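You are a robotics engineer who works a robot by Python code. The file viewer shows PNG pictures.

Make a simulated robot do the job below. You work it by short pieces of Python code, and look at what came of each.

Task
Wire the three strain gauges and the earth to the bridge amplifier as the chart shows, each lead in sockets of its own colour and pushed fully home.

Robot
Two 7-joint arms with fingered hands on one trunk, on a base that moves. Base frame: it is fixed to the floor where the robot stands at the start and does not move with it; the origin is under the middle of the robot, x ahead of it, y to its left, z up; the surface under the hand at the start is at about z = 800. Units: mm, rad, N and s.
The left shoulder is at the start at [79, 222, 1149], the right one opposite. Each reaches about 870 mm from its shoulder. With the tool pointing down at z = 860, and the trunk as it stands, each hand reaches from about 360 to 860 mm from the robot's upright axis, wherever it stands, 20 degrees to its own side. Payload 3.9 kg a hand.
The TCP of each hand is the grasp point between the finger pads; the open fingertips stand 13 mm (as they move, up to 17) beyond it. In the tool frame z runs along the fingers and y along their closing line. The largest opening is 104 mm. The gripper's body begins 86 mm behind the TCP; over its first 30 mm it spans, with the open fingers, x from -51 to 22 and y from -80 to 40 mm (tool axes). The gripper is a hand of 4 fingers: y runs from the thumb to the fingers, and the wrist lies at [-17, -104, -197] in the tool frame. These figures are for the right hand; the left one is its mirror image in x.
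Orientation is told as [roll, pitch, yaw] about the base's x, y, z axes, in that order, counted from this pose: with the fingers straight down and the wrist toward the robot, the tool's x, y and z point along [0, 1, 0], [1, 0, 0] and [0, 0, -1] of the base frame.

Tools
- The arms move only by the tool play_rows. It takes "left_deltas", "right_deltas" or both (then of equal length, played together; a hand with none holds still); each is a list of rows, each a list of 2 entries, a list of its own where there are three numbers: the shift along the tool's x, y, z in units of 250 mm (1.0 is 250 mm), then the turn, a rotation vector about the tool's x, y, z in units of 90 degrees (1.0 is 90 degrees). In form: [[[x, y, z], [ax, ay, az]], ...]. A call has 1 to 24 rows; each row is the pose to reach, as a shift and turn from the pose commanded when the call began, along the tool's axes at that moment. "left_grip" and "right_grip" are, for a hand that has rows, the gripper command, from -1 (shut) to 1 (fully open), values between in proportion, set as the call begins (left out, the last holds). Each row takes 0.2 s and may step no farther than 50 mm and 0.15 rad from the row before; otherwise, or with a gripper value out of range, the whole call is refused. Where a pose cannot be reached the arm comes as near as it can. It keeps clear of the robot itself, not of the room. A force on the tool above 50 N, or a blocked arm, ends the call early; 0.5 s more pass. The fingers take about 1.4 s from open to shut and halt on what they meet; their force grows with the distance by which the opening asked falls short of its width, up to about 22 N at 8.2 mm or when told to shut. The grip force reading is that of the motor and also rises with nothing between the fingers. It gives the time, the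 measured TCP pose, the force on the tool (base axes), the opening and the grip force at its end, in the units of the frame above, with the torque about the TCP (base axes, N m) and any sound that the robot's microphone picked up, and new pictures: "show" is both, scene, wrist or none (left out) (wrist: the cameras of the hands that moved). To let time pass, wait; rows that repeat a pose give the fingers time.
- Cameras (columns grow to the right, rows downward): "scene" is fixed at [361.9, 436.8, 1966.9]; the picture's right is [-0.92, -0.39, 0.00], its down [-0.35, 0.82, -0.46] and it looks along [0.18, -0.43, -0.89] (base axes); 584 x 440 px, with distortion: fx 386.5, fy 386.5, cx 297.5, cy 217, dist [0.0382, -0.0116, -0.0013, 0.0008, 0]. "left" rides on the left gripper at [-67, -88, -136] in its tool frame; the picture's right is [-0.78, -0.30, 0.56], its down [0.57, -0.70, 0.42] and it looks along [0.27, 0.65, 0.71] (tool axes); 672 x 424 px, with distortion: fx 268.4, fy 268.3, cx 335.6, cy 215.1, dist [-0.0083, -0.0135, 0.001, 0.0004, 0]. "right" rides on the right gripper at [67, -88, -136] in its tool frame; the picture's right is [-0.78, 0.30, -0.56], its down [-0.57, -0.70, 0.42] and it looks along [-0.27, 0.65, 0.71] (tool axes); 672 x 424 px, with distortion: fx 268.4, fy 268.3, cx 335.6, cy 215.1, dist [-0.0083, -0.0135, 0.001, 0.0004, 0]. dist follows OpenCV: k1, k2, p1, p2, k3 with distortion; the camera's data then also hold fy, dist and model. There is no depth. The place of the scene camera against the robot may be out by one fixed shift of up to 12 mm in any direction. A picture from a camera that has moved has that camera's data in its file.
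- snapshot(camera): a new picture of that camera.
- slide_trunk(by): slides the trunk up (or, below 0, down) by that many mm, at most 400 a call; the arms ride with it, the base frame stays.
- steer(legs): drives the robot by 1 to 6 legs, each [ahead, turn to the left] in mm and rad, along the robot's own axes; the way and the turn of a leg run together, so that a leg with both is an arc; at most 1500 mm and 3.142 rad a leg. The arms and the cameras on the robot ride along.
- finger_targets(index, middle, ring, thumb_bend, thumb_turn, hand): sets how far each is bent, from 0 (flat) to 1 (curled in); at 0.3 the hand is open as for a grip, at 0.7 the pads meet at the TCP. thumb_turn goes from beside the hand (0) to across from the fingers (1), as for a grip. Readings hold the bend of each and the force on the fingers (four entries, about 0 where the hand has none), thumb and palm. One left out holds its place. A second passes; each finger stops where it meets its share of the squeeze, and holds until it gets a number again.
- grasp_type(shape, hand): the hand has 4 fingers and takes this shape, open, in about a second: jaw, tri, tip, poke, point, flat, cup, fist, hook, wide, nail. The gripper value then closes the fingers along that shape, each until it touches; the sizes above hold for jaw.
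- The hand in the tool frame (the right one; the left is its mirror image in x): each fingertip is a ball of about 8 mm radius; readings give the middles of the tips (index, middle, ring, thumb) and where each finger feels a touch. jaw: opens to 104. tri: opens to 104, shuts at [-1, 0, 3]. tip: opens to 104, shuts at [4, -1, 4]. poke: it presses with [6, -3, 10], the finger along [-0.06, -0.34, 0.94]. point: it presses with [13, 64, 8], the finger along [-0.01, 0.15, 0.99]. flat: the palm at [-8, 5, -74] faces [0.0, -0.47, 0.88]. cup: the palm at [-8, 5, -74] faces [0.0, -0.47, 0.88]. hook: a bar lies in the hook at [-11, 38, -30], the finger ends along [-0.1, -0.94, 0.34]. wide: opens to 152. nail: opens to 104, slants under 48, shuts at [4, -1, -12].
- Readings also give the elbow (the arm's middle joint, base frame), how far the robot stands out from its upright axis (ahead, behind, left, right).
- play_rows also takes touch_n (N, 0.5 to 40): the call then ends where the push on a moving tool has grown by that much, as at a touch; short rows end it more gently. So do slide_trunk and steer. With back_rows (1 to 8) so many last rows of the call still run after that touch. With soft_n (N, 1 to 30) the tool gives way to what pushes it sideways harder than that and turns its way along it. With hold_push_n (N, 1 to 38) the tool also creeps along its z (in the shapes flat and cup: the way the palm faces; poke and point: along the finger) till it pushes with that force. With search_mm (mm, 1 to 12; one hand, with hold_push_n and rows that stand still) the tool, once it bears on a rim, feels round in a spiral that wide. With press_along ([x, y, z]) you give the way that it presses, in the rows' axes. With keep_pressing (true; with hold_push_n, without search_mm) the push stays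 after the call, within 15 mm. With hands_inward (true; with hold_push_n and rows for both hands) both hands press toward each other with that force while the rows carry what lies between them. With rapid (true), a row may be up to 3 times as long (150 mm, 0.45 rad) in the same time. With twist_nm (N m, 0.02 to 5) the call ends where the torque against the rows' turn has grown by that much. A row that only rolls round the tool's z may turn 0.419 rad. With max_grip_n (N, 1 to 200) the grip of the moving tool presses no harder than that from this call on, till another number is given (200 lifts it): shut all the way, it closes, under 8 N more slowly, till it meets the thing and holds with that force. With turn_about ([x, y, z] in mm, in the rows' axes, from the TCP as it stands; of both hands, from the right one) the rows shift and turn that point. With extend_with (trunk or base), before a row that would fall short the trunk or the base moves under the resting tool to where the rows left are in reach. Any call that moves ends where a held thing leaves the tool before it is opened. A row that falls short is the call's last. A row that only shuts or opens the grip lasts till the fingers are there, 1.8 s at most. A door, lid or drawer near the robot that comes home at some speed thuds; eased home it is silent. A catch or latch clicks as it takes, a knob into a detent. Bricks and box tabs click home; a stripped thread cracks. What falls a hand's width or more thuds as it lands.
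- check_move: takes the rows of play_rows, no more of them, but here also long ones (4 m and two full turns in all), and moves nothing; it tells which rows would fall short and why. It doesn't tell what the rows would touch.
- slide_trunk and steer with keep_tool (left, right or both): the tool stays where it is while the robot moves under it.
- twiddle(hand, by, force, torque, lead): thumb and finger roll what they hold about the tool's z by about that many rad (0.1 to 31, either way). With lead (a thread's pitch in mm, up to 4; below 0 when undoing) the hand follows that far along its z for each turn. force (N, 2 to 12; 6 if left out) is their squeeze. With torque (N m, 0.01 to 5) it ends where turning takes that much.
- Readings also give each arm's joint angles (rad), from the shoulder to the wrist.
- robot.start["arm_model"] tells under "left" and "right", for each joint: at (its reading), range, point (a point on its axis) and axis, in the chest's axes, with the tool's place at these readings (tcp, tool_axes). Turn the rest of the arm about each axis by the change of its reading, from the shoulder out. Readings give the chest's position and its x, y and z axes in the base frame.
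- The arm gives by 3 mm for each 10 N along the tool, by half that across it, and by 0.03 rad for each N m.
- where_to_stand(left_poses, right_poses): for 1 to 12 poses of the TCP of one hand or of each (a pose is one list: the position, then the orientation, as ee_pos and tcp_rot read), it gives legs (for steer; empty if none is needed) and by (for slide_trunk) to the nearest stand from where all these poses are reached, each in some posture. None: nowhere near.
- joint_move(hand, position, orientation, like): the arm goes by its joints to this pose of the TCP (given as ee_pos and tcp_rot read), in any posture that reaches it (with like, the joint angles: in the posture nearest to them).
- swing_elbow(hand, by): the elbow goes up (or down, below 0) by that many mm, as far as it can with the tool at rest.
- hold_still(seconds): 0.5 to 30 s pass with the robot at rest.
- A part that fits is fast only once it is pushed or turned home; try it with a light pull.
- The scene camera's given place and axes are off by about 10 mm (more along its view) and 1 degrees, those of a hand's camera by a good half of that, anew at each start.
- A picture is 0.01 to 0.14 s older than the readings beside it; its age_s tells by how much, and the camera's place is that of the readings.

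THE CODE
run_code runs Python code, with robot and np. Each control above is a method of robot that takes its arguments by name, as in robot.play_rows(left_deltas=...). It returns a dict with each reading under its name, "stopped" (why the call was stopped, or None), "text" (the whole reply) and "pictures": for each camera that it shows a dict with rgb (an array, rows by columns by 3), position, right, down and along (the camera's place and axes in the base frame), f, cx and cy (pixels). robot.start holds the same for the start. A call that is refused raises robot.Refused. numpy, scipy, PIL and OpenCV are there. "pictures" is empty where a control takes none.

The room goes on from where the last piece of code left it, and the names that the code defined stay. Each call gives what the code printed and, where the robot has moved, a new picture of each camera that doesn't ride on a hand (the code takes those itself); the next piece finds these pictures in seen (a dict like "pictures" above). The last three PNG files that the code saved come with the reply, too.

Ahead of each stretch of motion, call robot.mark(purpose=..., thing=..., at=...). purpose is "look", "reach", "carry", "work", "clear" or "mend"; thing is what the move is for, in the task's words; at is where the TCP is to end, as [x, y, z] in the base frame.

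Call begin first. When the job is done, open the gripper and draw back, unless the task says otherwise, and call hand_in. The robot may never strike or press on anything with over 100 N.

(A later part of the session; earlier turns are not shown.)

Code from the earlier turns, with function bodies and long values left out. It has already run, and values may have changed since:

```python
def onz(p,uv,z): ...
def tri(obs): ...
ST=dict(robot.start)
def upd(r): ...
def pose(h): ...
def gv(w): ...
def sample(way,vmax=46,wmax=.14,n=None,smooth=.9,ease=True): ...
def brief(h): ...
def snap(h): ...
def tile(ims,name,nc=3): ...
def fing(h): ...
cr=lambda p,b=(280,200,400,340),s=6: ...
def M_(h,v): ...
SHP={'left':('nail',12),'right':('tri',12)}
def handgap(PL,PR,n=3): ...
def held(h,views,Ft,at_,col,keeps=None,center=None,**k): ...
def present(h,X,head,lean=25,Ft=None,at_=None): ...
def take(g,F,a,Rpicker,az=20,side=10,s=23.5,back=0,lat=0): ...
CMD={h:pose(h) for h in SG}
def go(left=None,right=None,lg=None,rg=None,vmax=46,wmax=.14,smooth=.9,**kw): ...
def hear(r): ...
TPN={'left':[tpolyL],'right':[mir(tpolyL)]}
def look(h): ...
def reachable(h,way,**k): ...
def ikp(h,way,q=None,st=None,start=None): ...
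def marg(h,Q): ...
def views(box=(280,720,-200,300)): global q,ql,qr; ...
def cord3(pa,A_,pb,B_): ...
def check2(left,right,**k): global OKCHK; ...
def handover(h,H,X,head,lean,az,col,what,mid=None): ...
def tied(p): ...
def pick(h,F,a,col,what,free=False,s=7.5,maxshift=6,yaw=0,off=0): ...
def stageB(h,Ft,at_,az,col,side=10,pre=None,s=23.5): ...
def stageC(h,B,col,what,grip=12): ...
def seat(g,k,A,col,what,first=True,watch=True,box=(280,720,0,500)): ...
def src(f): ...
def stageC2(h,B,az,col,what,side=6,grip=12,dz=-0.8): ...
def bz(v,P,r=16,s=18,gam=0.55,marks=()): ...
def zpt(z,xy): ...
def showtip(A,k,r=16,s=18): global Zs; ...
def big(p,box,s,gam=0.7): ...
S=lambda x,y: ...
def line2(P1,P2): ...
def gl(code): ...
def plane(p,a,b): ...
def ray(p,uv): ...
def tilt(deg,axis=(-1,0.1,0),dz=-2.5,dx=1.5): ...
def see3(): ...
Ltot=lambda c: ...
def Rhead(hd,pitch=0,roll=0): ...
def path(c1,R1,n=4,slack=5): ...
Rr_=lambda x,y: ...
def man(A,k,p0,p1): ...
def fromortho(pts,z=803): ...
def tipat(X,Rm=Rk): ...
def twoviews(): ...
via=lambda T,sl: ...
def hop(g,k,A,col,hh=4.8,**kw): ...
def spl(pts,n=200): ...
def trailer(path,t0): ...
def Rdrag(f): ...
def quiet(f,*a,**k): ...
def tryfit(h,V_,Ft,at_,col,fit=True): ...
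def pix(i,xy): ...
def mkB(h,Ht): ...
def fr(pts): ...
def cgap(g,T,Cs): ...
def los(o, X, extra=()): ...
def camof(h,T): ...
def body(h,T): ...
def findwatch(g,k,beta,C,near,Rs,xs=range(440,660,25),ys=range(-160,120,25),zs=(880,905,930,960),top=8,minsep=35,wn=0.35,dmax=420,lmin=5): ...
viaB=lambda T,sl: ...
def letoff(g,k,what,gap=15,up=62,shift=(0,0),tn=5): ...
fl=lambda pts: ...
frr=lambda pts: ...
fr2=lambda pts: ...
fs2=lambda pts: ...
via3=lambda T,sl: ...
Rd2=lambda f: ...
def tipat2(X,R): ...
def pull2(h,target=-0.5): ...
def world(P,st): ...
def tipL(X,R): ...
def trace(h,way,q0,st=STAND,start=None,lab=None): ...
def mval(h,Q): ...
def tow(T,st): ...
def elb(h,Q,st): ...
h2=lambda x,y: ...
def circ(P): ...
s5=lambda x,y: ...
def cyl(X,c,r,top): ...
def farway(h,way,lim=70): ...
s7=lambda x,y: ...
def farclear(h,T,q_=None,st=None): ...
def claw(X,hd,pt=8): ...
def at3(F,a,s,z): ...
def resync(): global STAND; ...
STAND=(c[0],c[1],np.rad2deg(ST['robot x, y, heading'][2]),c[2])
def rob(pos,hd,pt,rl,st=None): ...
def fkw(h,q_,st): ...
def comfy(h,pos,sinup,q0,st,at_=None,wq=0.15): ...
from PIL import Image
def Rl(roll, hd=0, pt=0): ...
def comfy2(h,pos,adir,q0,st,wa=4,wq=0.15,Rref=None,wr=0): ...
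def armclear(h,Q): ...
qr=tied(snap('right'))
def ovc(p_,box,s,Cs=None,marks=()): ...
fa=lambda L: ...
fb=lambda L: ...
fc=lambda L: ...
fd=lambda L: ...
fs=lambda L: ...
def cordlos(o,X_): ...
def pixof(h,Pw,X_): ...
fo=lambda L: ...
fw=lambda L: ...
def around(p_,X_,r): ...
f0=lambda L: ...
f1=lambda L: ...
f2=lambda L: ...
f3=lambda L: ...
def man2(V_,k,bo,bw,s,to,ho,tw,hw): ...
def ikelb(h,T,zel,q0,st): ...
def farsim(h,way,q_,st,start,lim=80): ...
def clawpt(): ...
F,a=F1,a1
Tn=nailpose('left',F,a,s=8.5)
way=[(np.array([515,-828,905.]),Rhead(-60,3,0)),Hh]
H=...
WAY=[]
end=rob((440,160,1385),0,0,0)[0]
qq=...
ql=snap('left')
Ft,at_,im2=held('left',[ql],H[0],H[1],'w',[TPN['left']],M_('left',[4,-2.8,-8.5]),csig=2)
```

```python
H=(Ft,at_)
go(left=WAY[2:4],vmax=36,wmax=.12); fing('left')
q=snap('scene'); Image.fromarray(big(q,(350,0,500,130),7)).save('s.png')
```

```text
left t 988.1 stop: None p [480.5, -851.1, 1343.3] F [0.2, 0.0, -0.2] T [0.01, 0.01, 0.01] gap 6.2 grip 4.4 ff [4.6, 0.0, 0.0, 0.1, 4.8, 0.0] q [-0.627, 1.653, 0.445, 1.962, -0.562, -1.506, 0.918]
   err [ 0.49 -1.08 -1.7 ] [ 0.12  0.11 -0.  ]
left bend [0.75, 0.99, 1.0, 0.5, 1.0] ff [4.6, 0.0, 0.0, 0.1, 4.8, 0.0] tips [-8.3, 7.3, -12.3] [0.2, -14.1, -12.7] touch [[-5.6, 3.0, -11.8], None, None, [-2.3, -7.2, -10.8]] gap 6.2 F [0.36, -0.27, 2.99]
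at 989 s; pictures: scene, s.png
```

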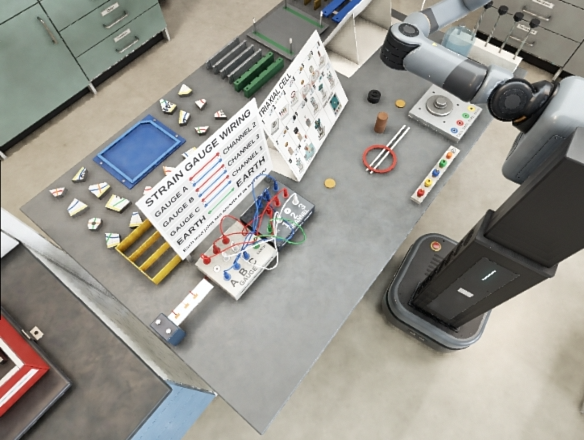

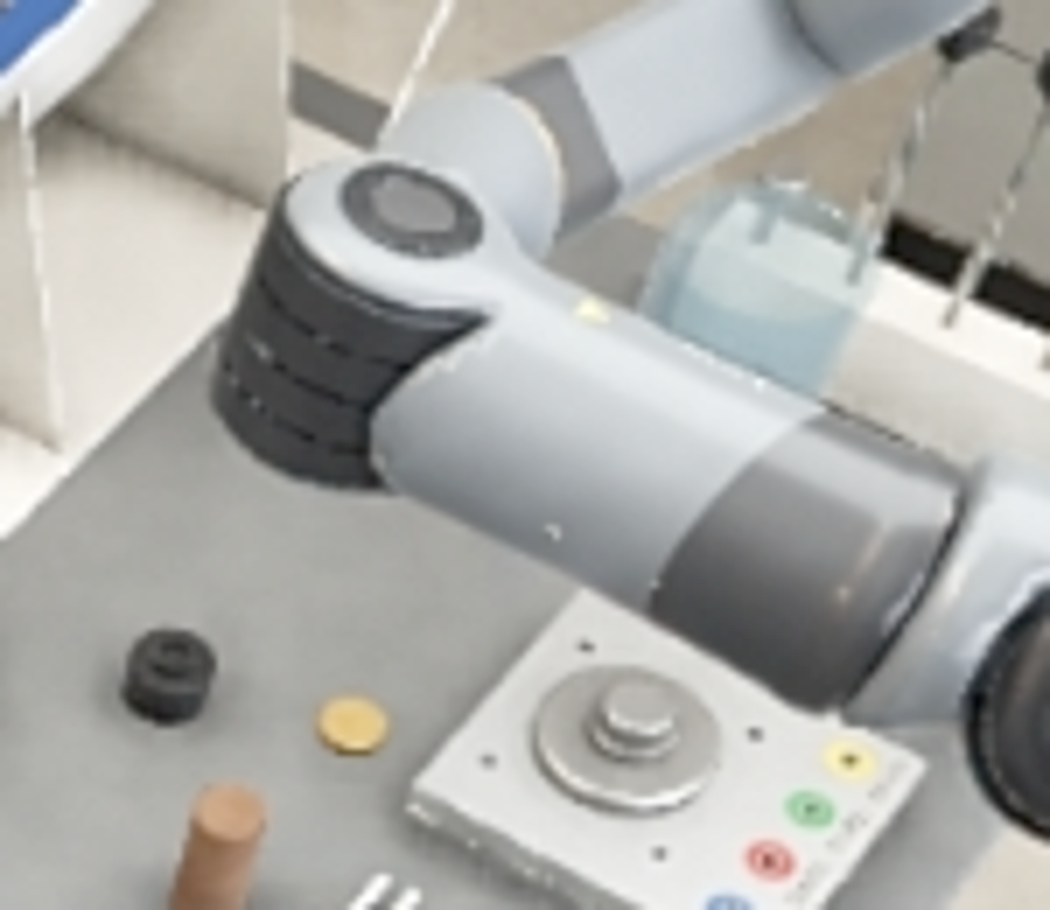

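```python
print(reachable('left',WAY[4:]))
go(left=WAY[4:],vmax=32,wmax=.11); fing('left'); print(ST['left_elbow'])
if not ST['stopped'] and ST['left_finger forces'][0]>2.5:
    q=snap('scene'); Image.fromarray(big(q,(420,0,584,150),6)).save('s.png')
    r=upd(robot.steer(legs=[[-420,0],[0,np.deg2rad(99.4)]])); print(r['stopped']); resync(); print(STAND); brief('left'); fing('left'); hear(r)
    q=snap('scene'); tile([cr(snap('left'),(0,0,672,424),1),big(q,(230,220,370,380),4)],'o.png',2)
```

```text
True
left t 998.5 stop: None p [36.1, -767.6, 1383.5] F [-1.0, 0.0, -0.2] T [0.0, 0.03, -0.03] gap 6.2 grip 4.6 ff [3.9, 0.0, 0.0, 0.1, 4.0, 0.0] q [0.726, 0.227, -0.625, 1.934, -1.681, -1.48, -0.564]
   err [-1.23 -2.46 -1.5 ] [-0.23 -0.22  0.1 ]
left bend [0.75, 0.99, 1.0, 0.5, 1.0] ff [3.9, 0.0, 0.0, 0.1, 4.0, 0.0] tips [-8.3, 7.3, -12.3] [-0.9, -13.8, -14.6] touch [[-6.3, 3.0, -9.8], None, None, [-2.6, -8.2, -10.7]] gap 6.2 F [0.36, -0.27, 2.99]
[144.8, -632.1, 1035.1]
None
(18.2, 107.8, np.float64(-0.17188733853924698), 1229.5)
left t 1006.4 stop: None p [461.8, 265.7, 1385.2] F [0.2, 0.3, 0.4] T [-0.01, 0.03, -0.02] gap 7.0 grip 4.9 ff [4.6, 0.1, 0.0, 0.1, 4.4, 0.0] q [0.726, 0.225, -0.625, 1.936, -1.679, -1.48, -0.567]
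left bend [0.75, 0.99, 1.0, 0.5, 1.0] ff [4.6, 0.1, 0.0, 0.1, 4.4, 0.0] tips [-8.3, 7.3, -12.3] [-0.9, -13.8, -14.6] touch [[-4.7, 2.9, -8.4], None, None, [-3.1, -8.0, -10.5]] gap 7.0 F [0.36, -0.27, 2.99]
at 1008 s; pictures: scene, s.png, o.png
```

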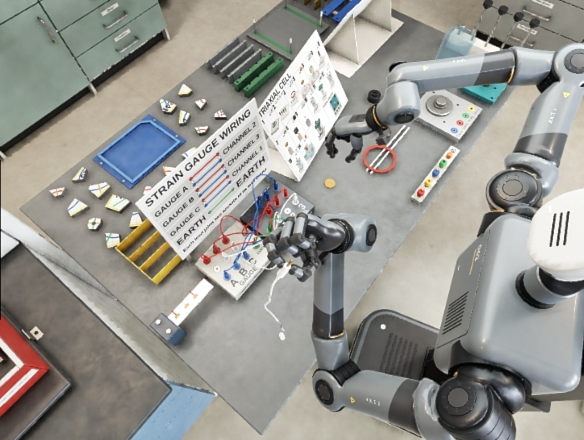

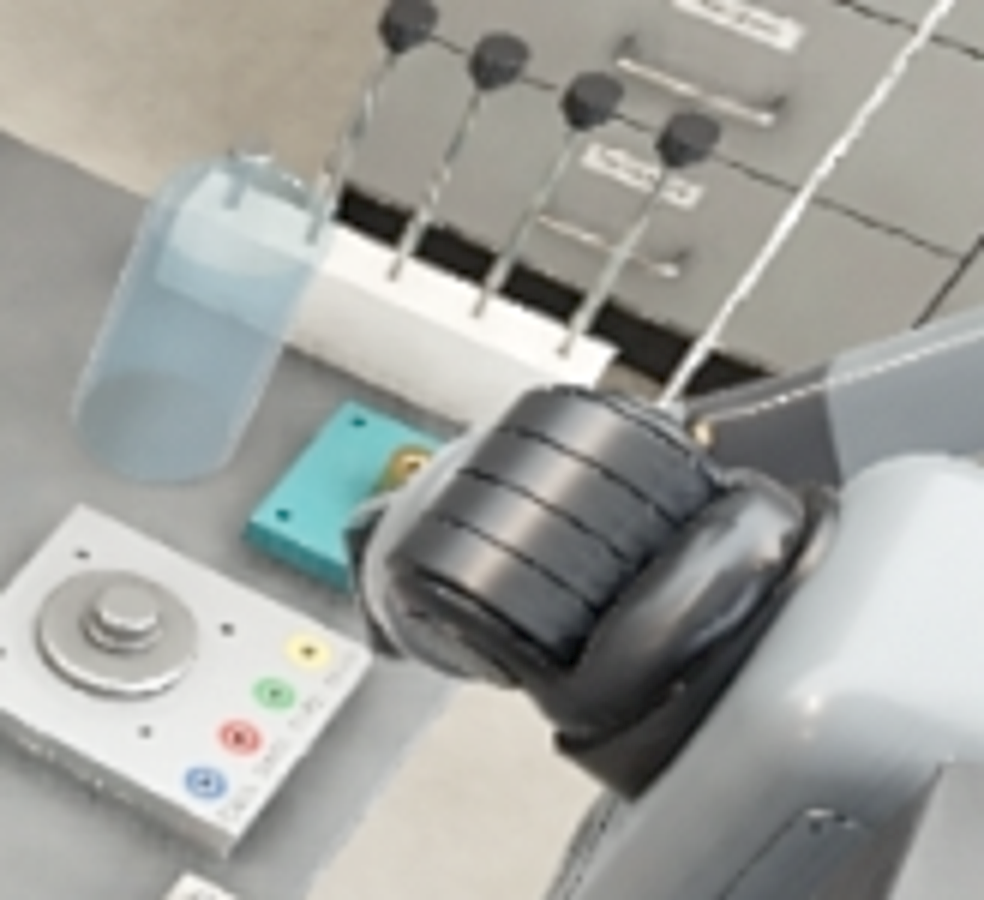

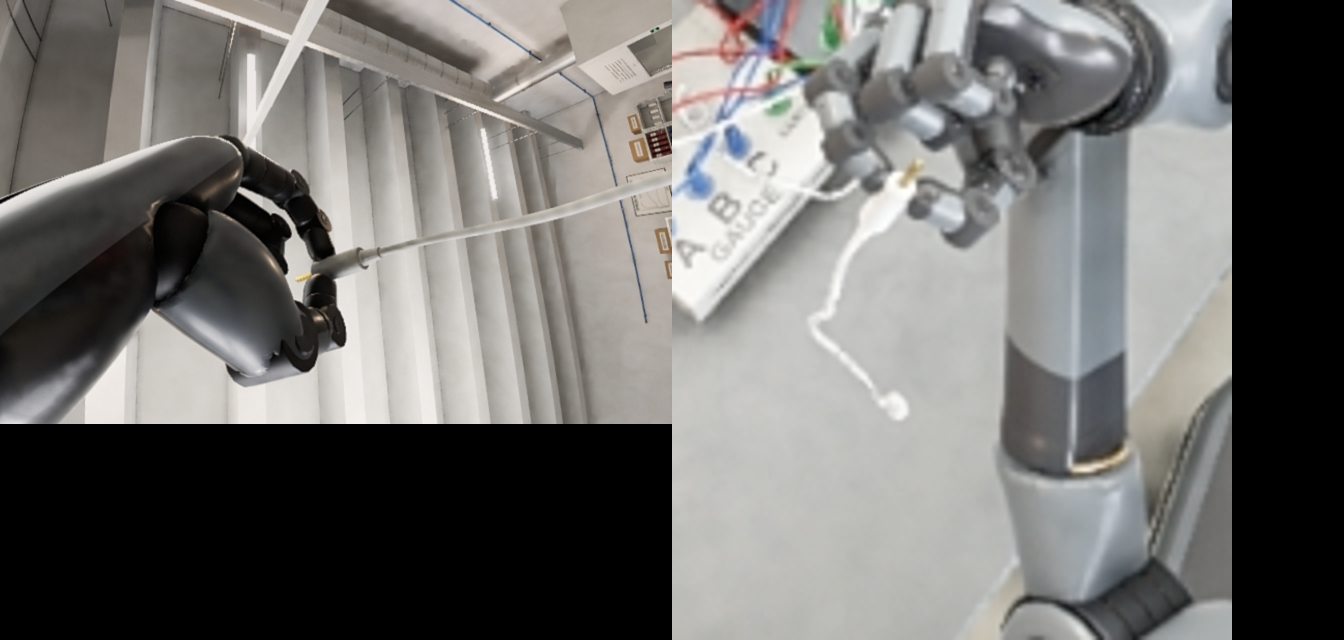

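```python
r=upd(robot.slide_trunk(by=-91)); print(r['stopped']); resync(); print(STAND); brief('left'); hear(r)
q=snap('scene'); Image.fromarray(big(q,(230,230,370,390),6)).save('s.png')
q0=np.array(ST['left_joint angles']); o_=np.array([16,101,0])
spec=[((437,180,1232),(-.1,.1,1)),((442,110,1140),(.1,.6,.75)),((465,22,1040),(.3,.85,.4))]
w3=[];qq=q0
for pos,ad in spec:
    qq=comfy2('left',np.array(pos,float)+o_,ad,qq,STAND); T=fkw('left',qq,STAND); w3.append(T); print(T[0].round(0),(T[1]@H[1]).round(2),qq.round(2))
w=w3+[(np.array([487,22,975.])+o_,Rhead(-20,-35,0))]
X=[505,205,900]; Pp,Fw,aw=present('left',X,-3,20,*H)
Q=ikp('left',w+[Pp]); print(marg('left',Q),armclear('left',Q))
SHP['left']=('nail',6); PS=check2(w,[CMD['right']],vmax=36,wmax=.125); print(OKCHK,reachable('left',w+[Pp]))
```

```text
None
(18.4, 107.7, np.float64(-0.17188733853924698), 1139.9)
left t 1013.0 stop: None p [459.5, 266.2, 1293.7] F [0.7, 0.3, 0.2] T [0.03, 0.03, -0.04] gap 7.0 grip 4.7 ff [4.1, 0.0, 0.1, 0.0, 3.9, 0.0] q [0.723, 0.227, -0.627, 1.936, -1.681, -1.482, -0.565]
[ 453.  281. 1232.] [-0.26 -0.12  0.96] [ 0.56  0.04 -0.64  2.07 -1.62 -1.55 -0.51]
[ 459.  211. 1140.] [-0.26  0.45  0.86] [ 0.32  0.02 -0.9   2.21 -1.45 -1.54  0.03]
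[ 481.  123. 1040.] [-0.    0.86  0.51] [ 0.22  0.1  -1.03  2.18 -1.2  -1.47  0.68]
m0.07(j4) |q6|min 1.15 e0 (151, array([279., 320., 914.]), array([ 340.,   99., 1167.]))
left 20 rows {}
right 20 rows {}
hands (153.2, 'wrist', 'cam') 0
['every row is in reach']
True True
at 1014 s; pictures: scene, s.png
```

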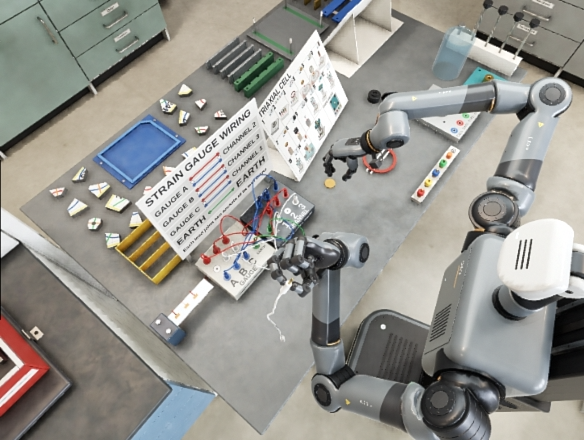

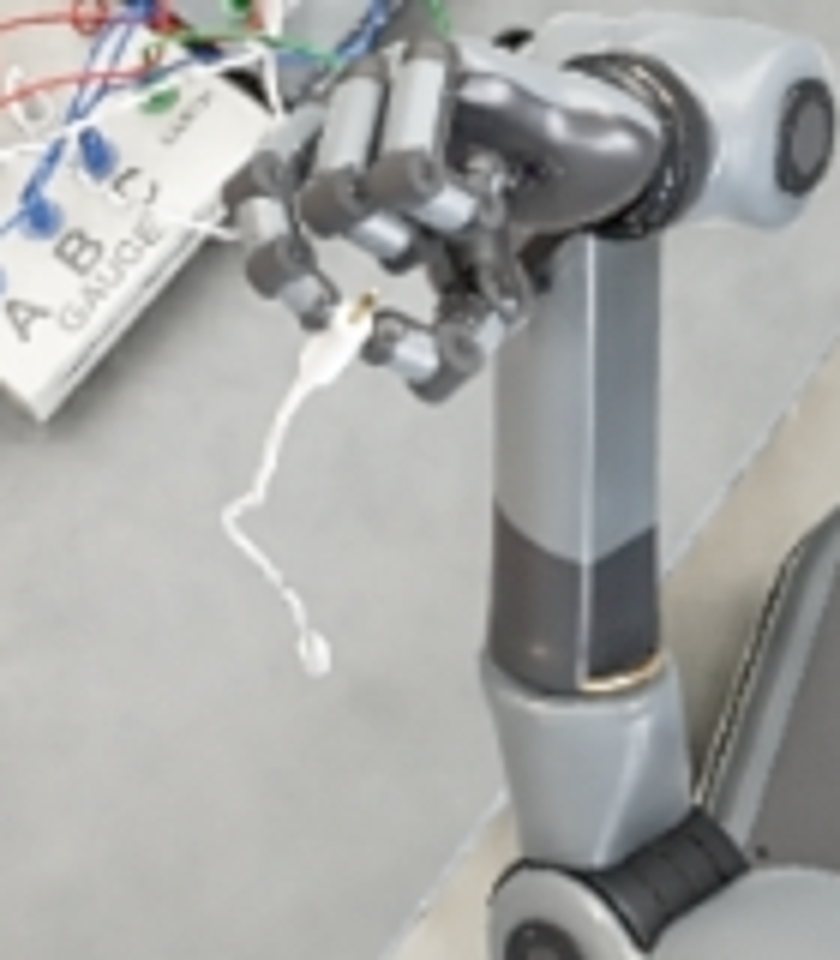

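```python
w=[(w3[0][0]+[0,-14,4],w3[0][1]),(w3[1][0]+[0,-16,10],w3[1][1]),(w3[2][0]+[0,-8,12],w3[2][1]),w[3]]
PS=check2(w,[CMD['right']],vmax=36,wmax=.125)
if OKCHK:
    robot.mark(purpose='carry',thing='last white lead',at=X)
    go(left=w,vmax=36,wmax=.125); fing('left'); print(ST['left_elbow'])
    views((330,770,-200,400))
```

```text
left 20 rows {}
right 20 rows {}
hands (148.5, 'wrist', 'cam') 1
['every row is in reach']
left t 1018.2 stop: None p [504.7, 120.2, 974.4] F [-0.2, -0.2, -0.3] T [0.0, -0.01, 0.02] gap 4.6 grip 4.5 ff [4.4, 0.0, 0.0, 0.0, 4.4, 0.0] q [0.089, 0.325, -0.757, 2.417, -0.332, -1.154, 0.579]
   err [ 1.7 -2.8 -0.6] [-0.1   0.27 -0.18]
left bend [0.75, 0.99, 1.0, 0.5, 1.0] ff [4.4, 0.0, 0.0, 0.0, 4.4, 0.0] tips [-8.1, 6.9, -12.4] [-0.1, -15.0, -13.5] touch [[-5.3, 3.1, -8.9], None, None, [-2.6, -8.4, -10.4]] gap 4.6 F [0.36, -0.27, 2.99]
[137.6, 403.8, 860.5]
at 1018 s; pictures: scene, p.png, o.png
```

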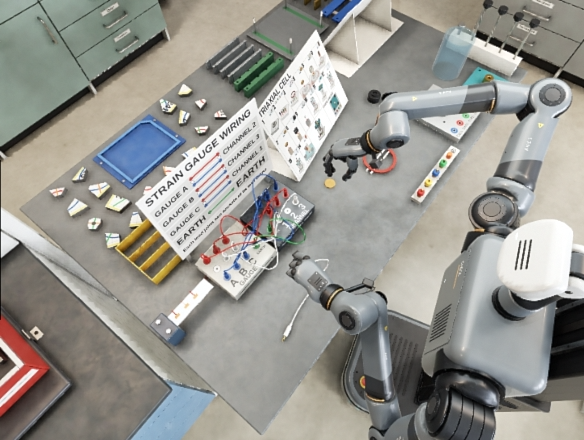

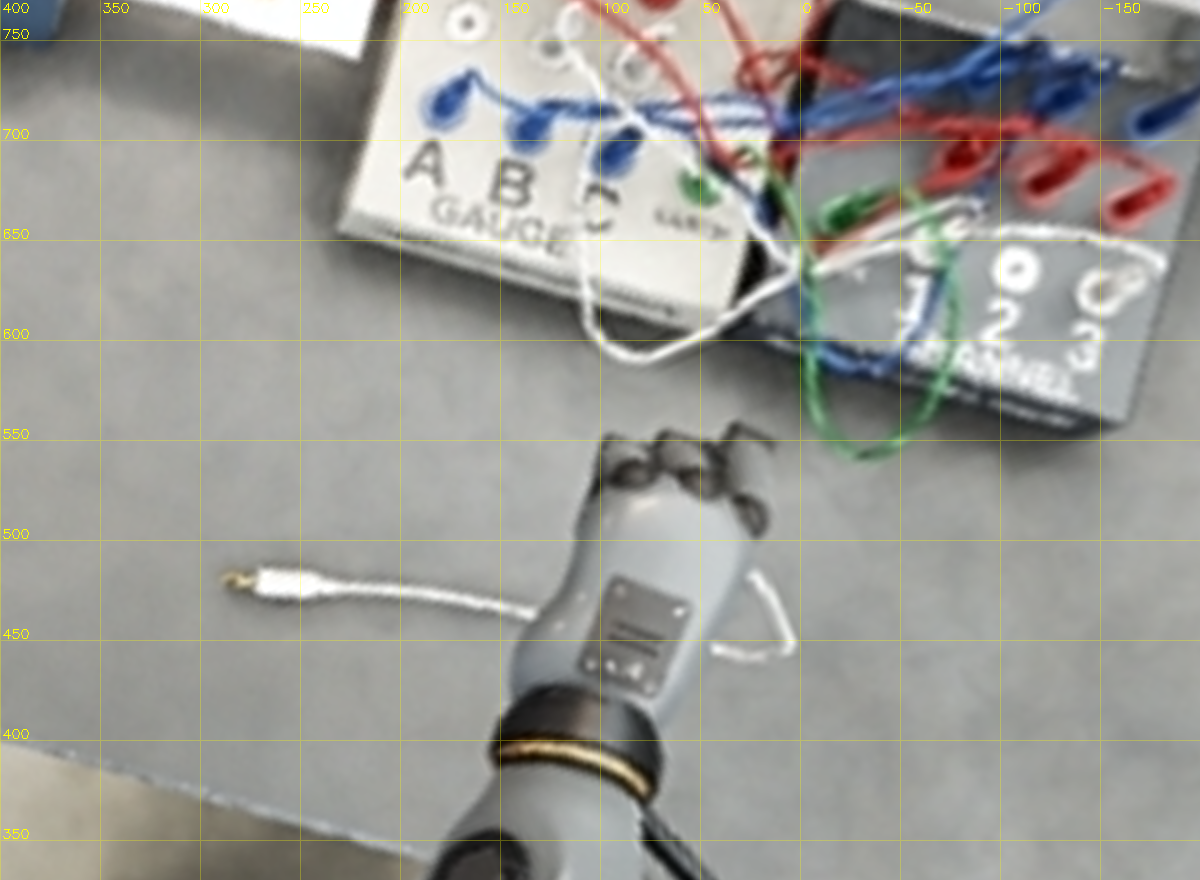

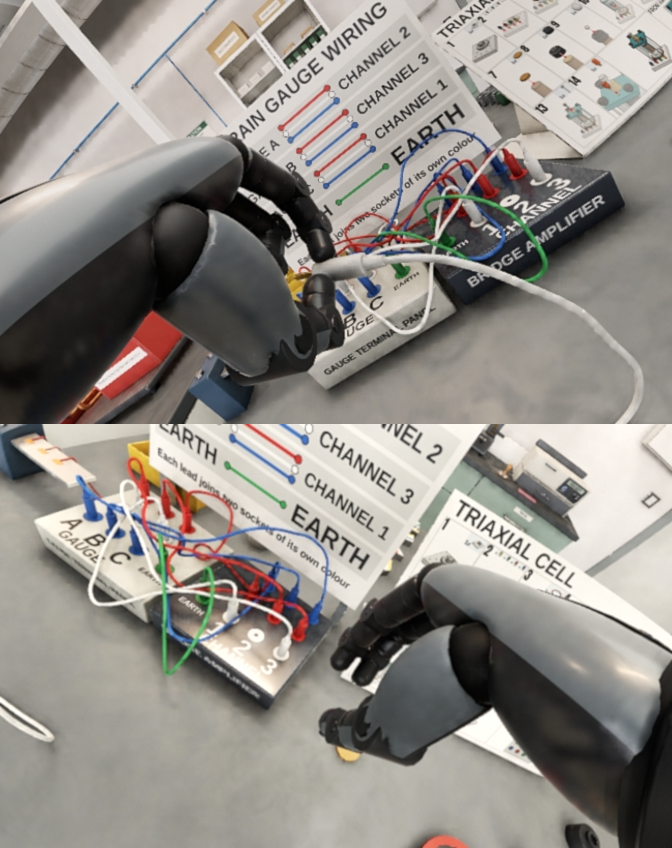

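```python
pS,pL,pR=q,tied(ql),tied(qr)
X=[510,200,900]
H2=handover('left',H,X,-3,20,34,'w','last white lead, first plug, to the right hand',mid=[])
print(H2)
```

```text
left 14 rows {}
right 14 rows {}
hands (49.3, 'tip_', 'tn1') 13
['every row is in reach']
left t 1021.4 stop: None p [513.2, 190.6, 901.3] F [0.1, 1.0, -0.6] T [0.0, 0.0, -0.01] gap 4.5 grip 4.9 ff [4.3, 0.0, 0.0, 0.0, 4.3, 0.1] q [-0.099, 0.244, -0.089, 2.258, 0.955, -1.192, 0.979]
   err [ 1.28 -0.8   1.4 ] [0.09 0.08 0.21]
right t 1021.4 stop: None p [511.4, 163.9, 972.9] F [0.6, -1.2, -0.7] T [0.04, 0.01, -0.01] gap 26.4 grip 0.1 ff [0.0, 0.0, 0.0, 0.0, 0.1, 0.0] q [1.211, 1.08, -1.107, 2.14, -2.32, 0.763, -1.934]
   err [-0.53  1.03 -1.13] [-0.17  0.07 -0.04]
left bend [0.75, 0.99, 1.0, 0.5, 1.0] ff [4.3, 0.0, 0.0, 0.0, 4.3, 0.1] tips [-8.1, 6.9, -12.4] [-0.1, -15.0, -13.5] touch [[-4.7, 3.1, -10.1], None, None, [-2.1, -8.1, -10.6]] gap 4.5 F [0.36, -0.27, 2.99]

held F [  0.93   0.31 -11.93] a [ 0.89  0.43 -0.16] tip [ 15.99   7.7  -14.71] theta -10.4 side 25.7 grip s None
plug axis [ 0.17  0.45 -0.87]
(array([  0.93,   0.31, -11.93]), array([ 0.89,  0.43, -0.16]))
at 1022 s; pictures: scene, p.png
```

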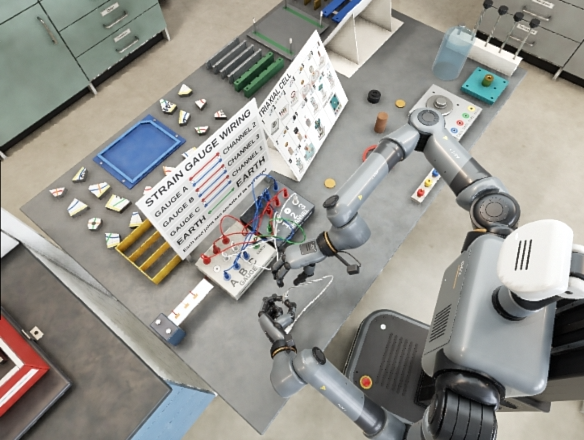

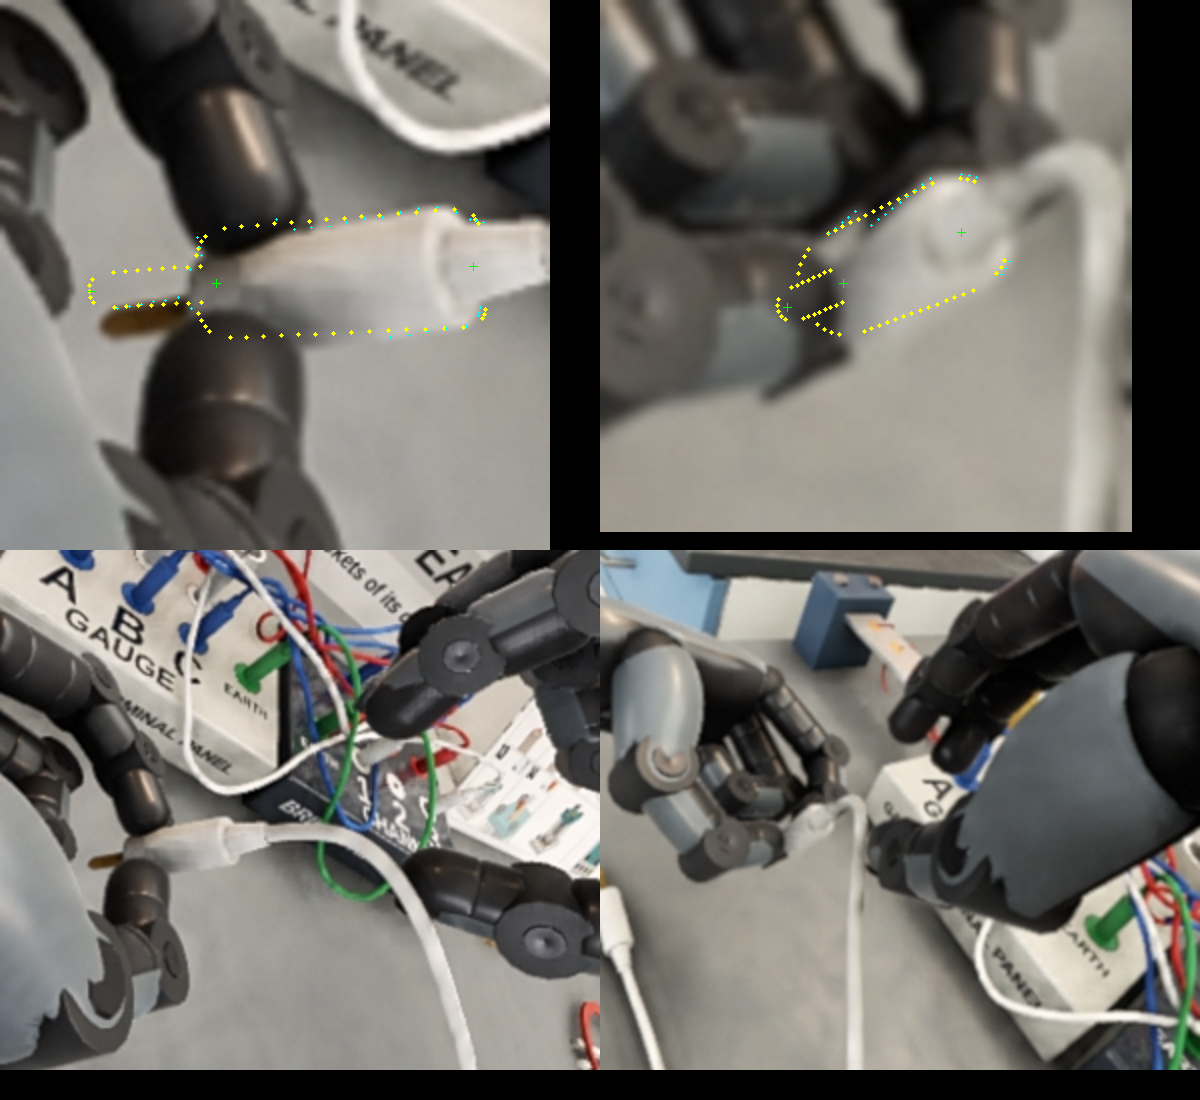

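```python
V_=look('left'); pLa=tied(V_[0]); pRa=tied(V_[1])
b0=(280,220,520,424); b1=(220,220,460,424)
tile([big(V_[0],b0,4,1.0),big(V_[1],b1,4,1.0)],'o.png',1)
tile([big(V_[0],(285,240,405,310),8,1.2),big(V_[1],(255,250,375,320),8,1.2)],'p.png',1)
```

```text
at 1022 s; pictures: o.png, p.png
```

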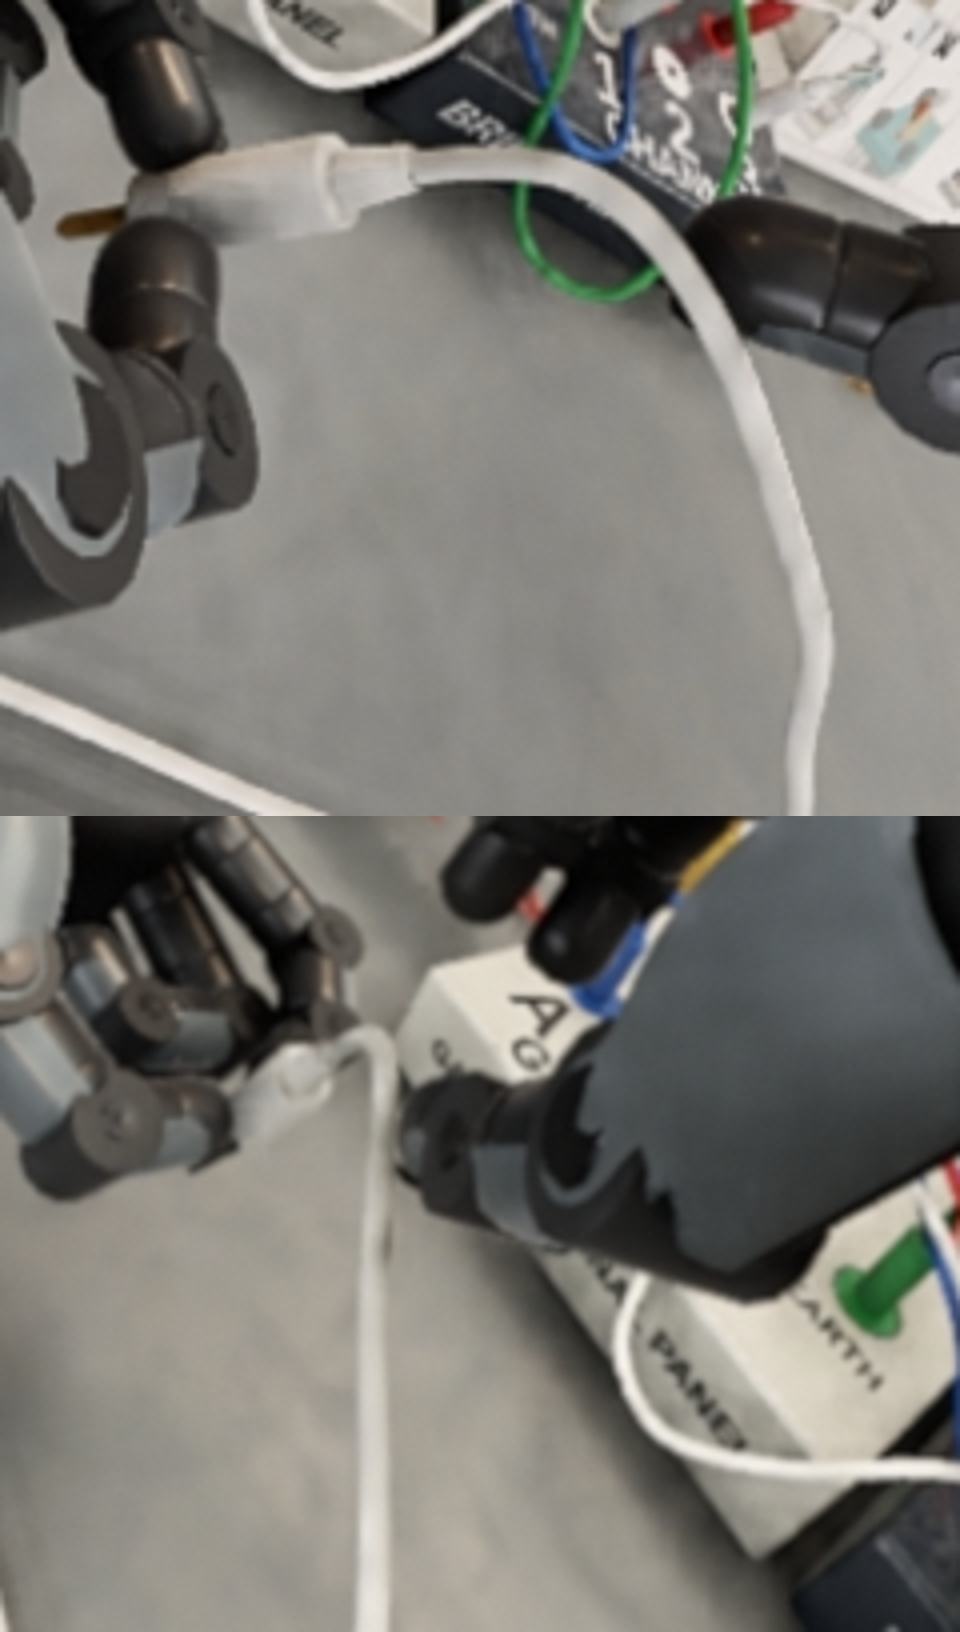

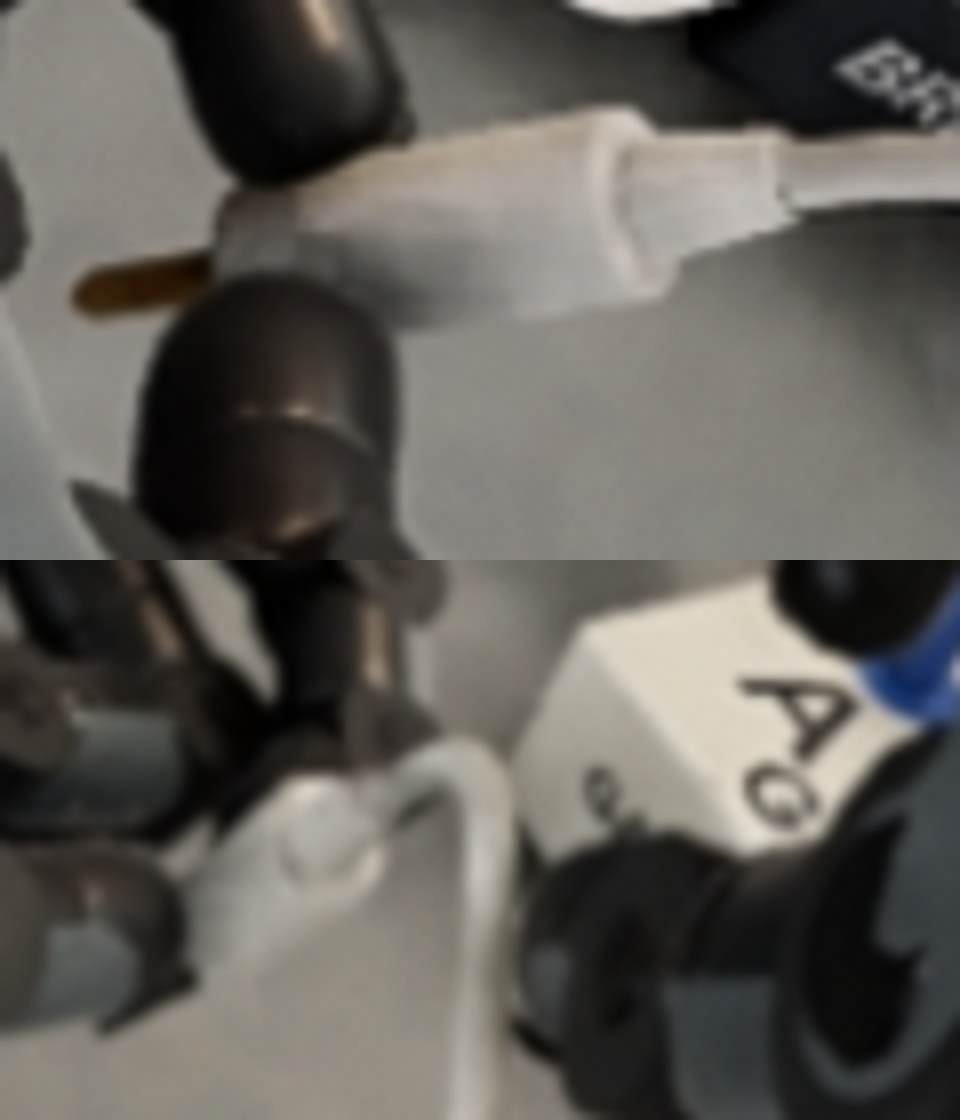

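```python
g0=lambda L:[(b0[0]+x/4-.5,b0[1]+y/4-.5) for x,y in L]
g1=lambda L:[(b1[0]+x/4-.5,b1[1]+(y-816)/4-.5) for x,y in L]
Xr,e=tri([(V_[0],np.array([285+642/8-.5,240+203/8-.5])),(V_[1],np.array([255+330/8-.5,250+(843-560)/8-.5]))]); print('rear',Xr,e)
o0,dr=np.array(V_[0]['position']),None
def onray(p_,uv,X0,L):
    o=np.array(p_['position']); d=onz(p_,uv,800.)-o; d/=np.linalg.norm(d); b=(X0-o)@d; c=np.linalg.norm(X0-o-b*d); return o+(b+np.sqrt(max(L*L-c*c,0)))*d
Xt=onray(V_[0],(285+76/8-.5,240+298/8-.5),Xr,47); aw=(Xt-Xr)/47; Fw=Xr+30*aw; P=pose('left'); print(Xt,aw)
Ht=tryfit('left',V_,P[1].T@(Fw-P[0]),P[1].T@aw,'w',fit=False)
cc=cord3(V_[0],g0([(420,168),(520,166),(590,182),(650,228),(700,295),(750,400),(790,520),(815,640),(800,800)]),V_[1],g1([(320,1068),(345,1045),(370,1036),(385,1060),(380,1150),(372,1260),(372,1400),(372,1630)])); print(cc)
Tk=take('right',Fw,aw,P[1],34,10,s=22.5); L_=(cc[:,:3]-Tk[0])@Tk[1]; print(L_.round(0))
```

```text
rear [509.74 188.92 928.66] [np.float64(1.0495738406043595), np.float64(0.750462011309757)]
[514.43 205.54 884.94] [ 0.1   0.35 -0.93]
[ 3.45  0.13 -8.26] [ 0.92  0.38 -0.05]
[[508.11 185.18 938.44   0.18]
 [505.   180.78 949.87   0.04]
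 [502.56 173.9  954.24   0.01]
 [494.43 176.08 961.12   0.12]
 [488.85 164.54 958.48   0.06]
 [478.11 155.31 955.78   0.08]
 [465.76 142.52 949.68   0.03]
 [452.2  126.37 940.02   0.07]
 [441.84 126.13 936.69  35.84]]
[[ -2.   4. -14.]
 [ -1.   4. -26.]
 [ -4.   2. -34.]
 [  4.  -1. -41.]
 [ -4. -11. -45.]
 [ -7. -25. -49.]
 [-13. -42. -52.]
 [-21. -64. -54.]
 [-17. -74. -54.]]
at 1022 s; pictures: o.png
```

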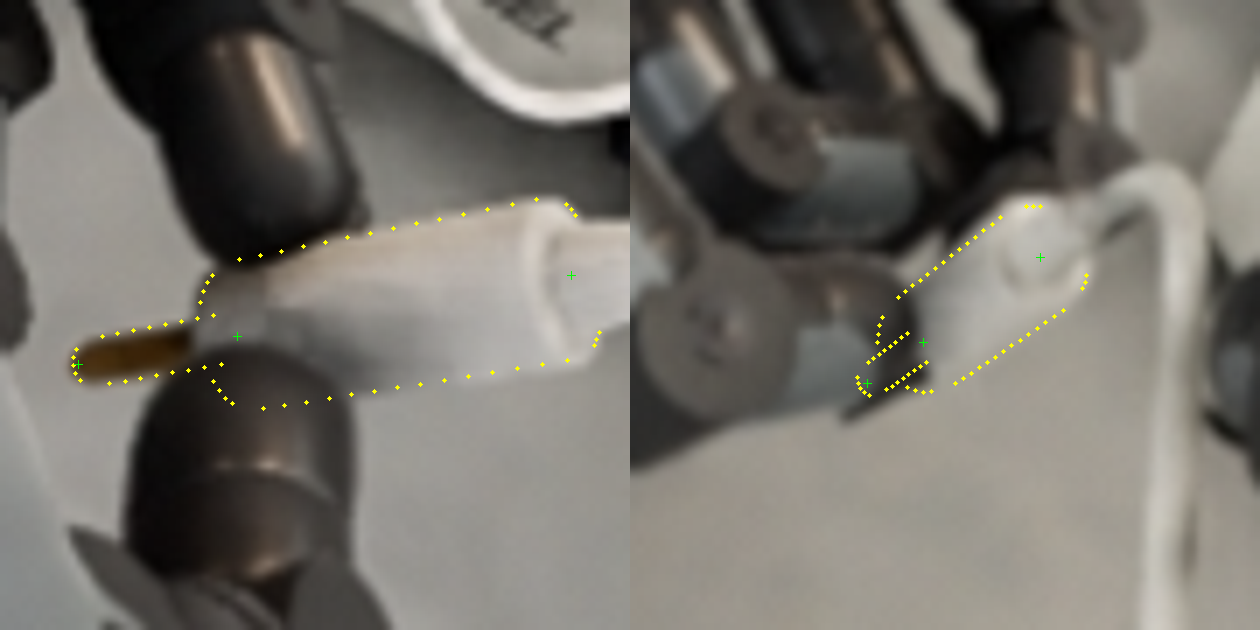

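```python
SHP['right']=('tri',26); SHP['left']=('nail',6)
CW=[np.array([(508,185,938),(505,181,950),(499,175,958),(489,164.5,958.5),(478,155,956),(466,142.5,950),(452,126,940),(440,100,920)])]
for pre in ([(34,24,2)],[(10,46,-4),(8,24,-4),(20,9,-1)],[(14,48,-8),(12,26,-9),(22,10,-4)],[(5,48,-6),(0,26,-6),(16,9,-2)]):
    way=[take('right',Fw,aw,P[1],z,10,back=b,lat=l) for z,b,l in pre]+[take('right',Fw,aw,P[1],34,10,s=22.5)]
    ps=sample([CMD['right']]+way,vmax=8,wmax=.06,smooth=.5)
    print(pre,marg('right',ikp('right',way)))
    print('  cord',[cgap('right',T_,CW)[0][0] for T_ in ps]); print('  hand',[handgap(P,T_,1)[0][0] for T_ in ps])
    print('  x',[round(((CW[0][4]-T_[0])@T_[1])[0]) for T_ in ps]); print('  z',[round(((CW[0][4]-T_[0])@T_[1])[2]) for T_ in ps])
```

```text
[(34, 24, 2)] m0.17(j5) |q6|min 0.81 e0
  cord [-1.3, -3.2, -4.7, -11.9, -6.0, -2.2, -5.9, -6.0, -4.9]
  hand [42.9, 35.7, 28.6, 22.0, 15.9, 10.8, 7.5, 6.0, 3.3]
  x [4, 2, 0, -2, -3, -5, -6, -6, -7]
  z [3, -5, -12, -20, -27, -34, -41, -47, -49]
[(10, 46, -4), (8, 24, -4), (20, 9, -1)] m0.16(j5) |q6|min 0.84 e0
  cord [-1.2, -2.8, -4.9, -5.2, -3.6, -1.0, 1.7, 4.9, 6.7, 6.3, 7.0, 8.2, 6.7, 3.4, 0.4, -2.3, -4.1, -4.9]
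  hand [45.4, 42.8, 40.2, 37.8, 35.5, 33.3, 30.2, 22.9, 15.2, 7.9, 2.9, 1.0, 0.7, 1.5, 2.8, 4.1, 4.2, 3.3]
  x [3, -1, -5, -9, -14, -18, -21, -24, -24, -24, -21, -19, -16, -14, -12, -9, -8, -7]
  z [6, 4, 3, 2, 1, -1, -3, -9, -17, -25, -31, -35, -39, -42, -44, -47, -49, -49]
[(14, 48, -8), (12, 26, -9), (22, 10, -4)] m0.17(j5) |q6|min 0.84 e0
  cord [-1.6, -3.2, -4.3, -2.6, 0.5, 3.7, 6.7, 9.2, 8.1, 8.1, 8.9, 6.0, 2.1, -1.5, -3.9, -4.9]
  hand [45.2, 42.3, 39.5, 37.0, 34.7, 31.3, 23.9, 16.3, 8.8, 2.6, -0.2, -0.3, 1.2, 3.4, 4.3, 3.3]
  x [3, -3, -8, -13, -18, -23, -26, -27, -26, -23, -20, -16, -13, -10, -8, -7]
  z [6, 4, 3, 2, 1, -2, -8, -16, -23, -30, -36, -40, -43, -46, -48, -49]
[(5, 48, -6), (0, 26, -6), (16, 9, -2)] m0.16(j5) |q6|min 0.83 e0
  cord [-1.3, -2.0, -3.6, -4.0, -3.0, -1.0, 1.3, 3.7, 5.6, 7.6, 9.7, 9.4, 8.9, 9.1, 9.5, 9.5, 6.5, 3.5, 0.6, -2.1, -4.0, -4.9]
  hand [45.7, 43.4, 41.3, 39.3, 37.5, 35.8, 34.3, 32.8, 29.4, 22.0, 14.3, 6.8, 2.7, 0.1, -1.4, -1.5, -0.6, 0.8, 2.5, 3.7, 4.0, 3.3]
  x [3, -1, -5, -9, -13, -17, -21, -24, -28, -30, -30, -29, -26, -24, -21, -19, -17, -14, -12, -10, -8, -7]
  z [6, 5, 4, 3, 2, 2, 1, 0, -2, -9, -17, -25, -29, -33, -36, -39, -42, -44, -45, -47, -49, -49]
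at 1022 s; pictures: none, as the robot has not moved
```

```python
pre=[(23,61,3),(10,58,-5),(9,28,-3),(24,10,0)]
way=[take('right',Fw,aw,P[1],z,10,back=b,lat=l) for z,b,l in pre]+[take('right',Fw,aw,P[1],34,10,s=22.5)]
ps=sample([CMD['right']]+way,vmax=8,wmax=.06,smooth=.5)
print('  cord',[cgap('right',T_,CW)[0][0] for T_ in ps]); hg=[handgap(P,T_,1)[0][0] for T_ in ps]; print('  hand',hg)
if min(hg)>1 and reachable('right',way):
    robot.mark(purpose='reach',thing='last white lead, first plug',at=way[-1][0].tolist())
    go(right=way,vmax=16,wmax=.11,smooth=.5); fing('left')
    V_=look('left')
    Ht=tryfit('left',V_,*Ht,'w',fit=True)
    tile([big(V_[0],(260,170,520,400),3,1.0),big(V_[1],(240,194,500,424),3,1.0)],'p.png',2)
```

```text
cord [-2.4, -1.6, -1.8, -1.3, 0.5, 2.9, 5.4, 5.5, 4.3, 6.1, 5.4, 4.4, 4.7, 5.9, 3.9, 0.3, -2.7, -4.3, -4.9]
  hand [46.7, 46.6, 46.6, 46.4, 45.5, 44.2, 42.1, 35.7, 28.1, 20.7, 13.5, 7.9, 5.3, 3.8, 3.2, 3.6, 4.7, 4.7, 3.3]
right t 1024.4 stop: None p [506.5, 189.8, 923.8] F [0.1, 1.1, 0.3] T [0.01, 0.0, 0.0] gap 26.9 grip 0.1 ff [0.0, 0.0, 0.0, 0.0, 0.1, 0.0] q [1.166, 0.946, -1.201, 2.161, -2.695, 0.836, -1.7]
   err [-0.92 -1.23 -1.34] [-0.03  0.07  0.14]
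left bend [0.75, 0.99, 1.0, 0.5, 1.0] ff [4.4, 0.0, 0.1, 0.1, 4.6, 0.1] tips [-8.1, 6.9, -12.4] [-0.1, -15.0, -13.5] touch [[-5.5, 3.2, -9.4], None, None, [-3.1, -7.6, -9.6]] gap 4.1 F [0.36, -0.27, 2.99]
q 0.91
[ 3.07 -0.52 -7.7 ] [ 0.94  0.34 -0.02]
at 1024 s; pictures: scene, o.png, p.png
```

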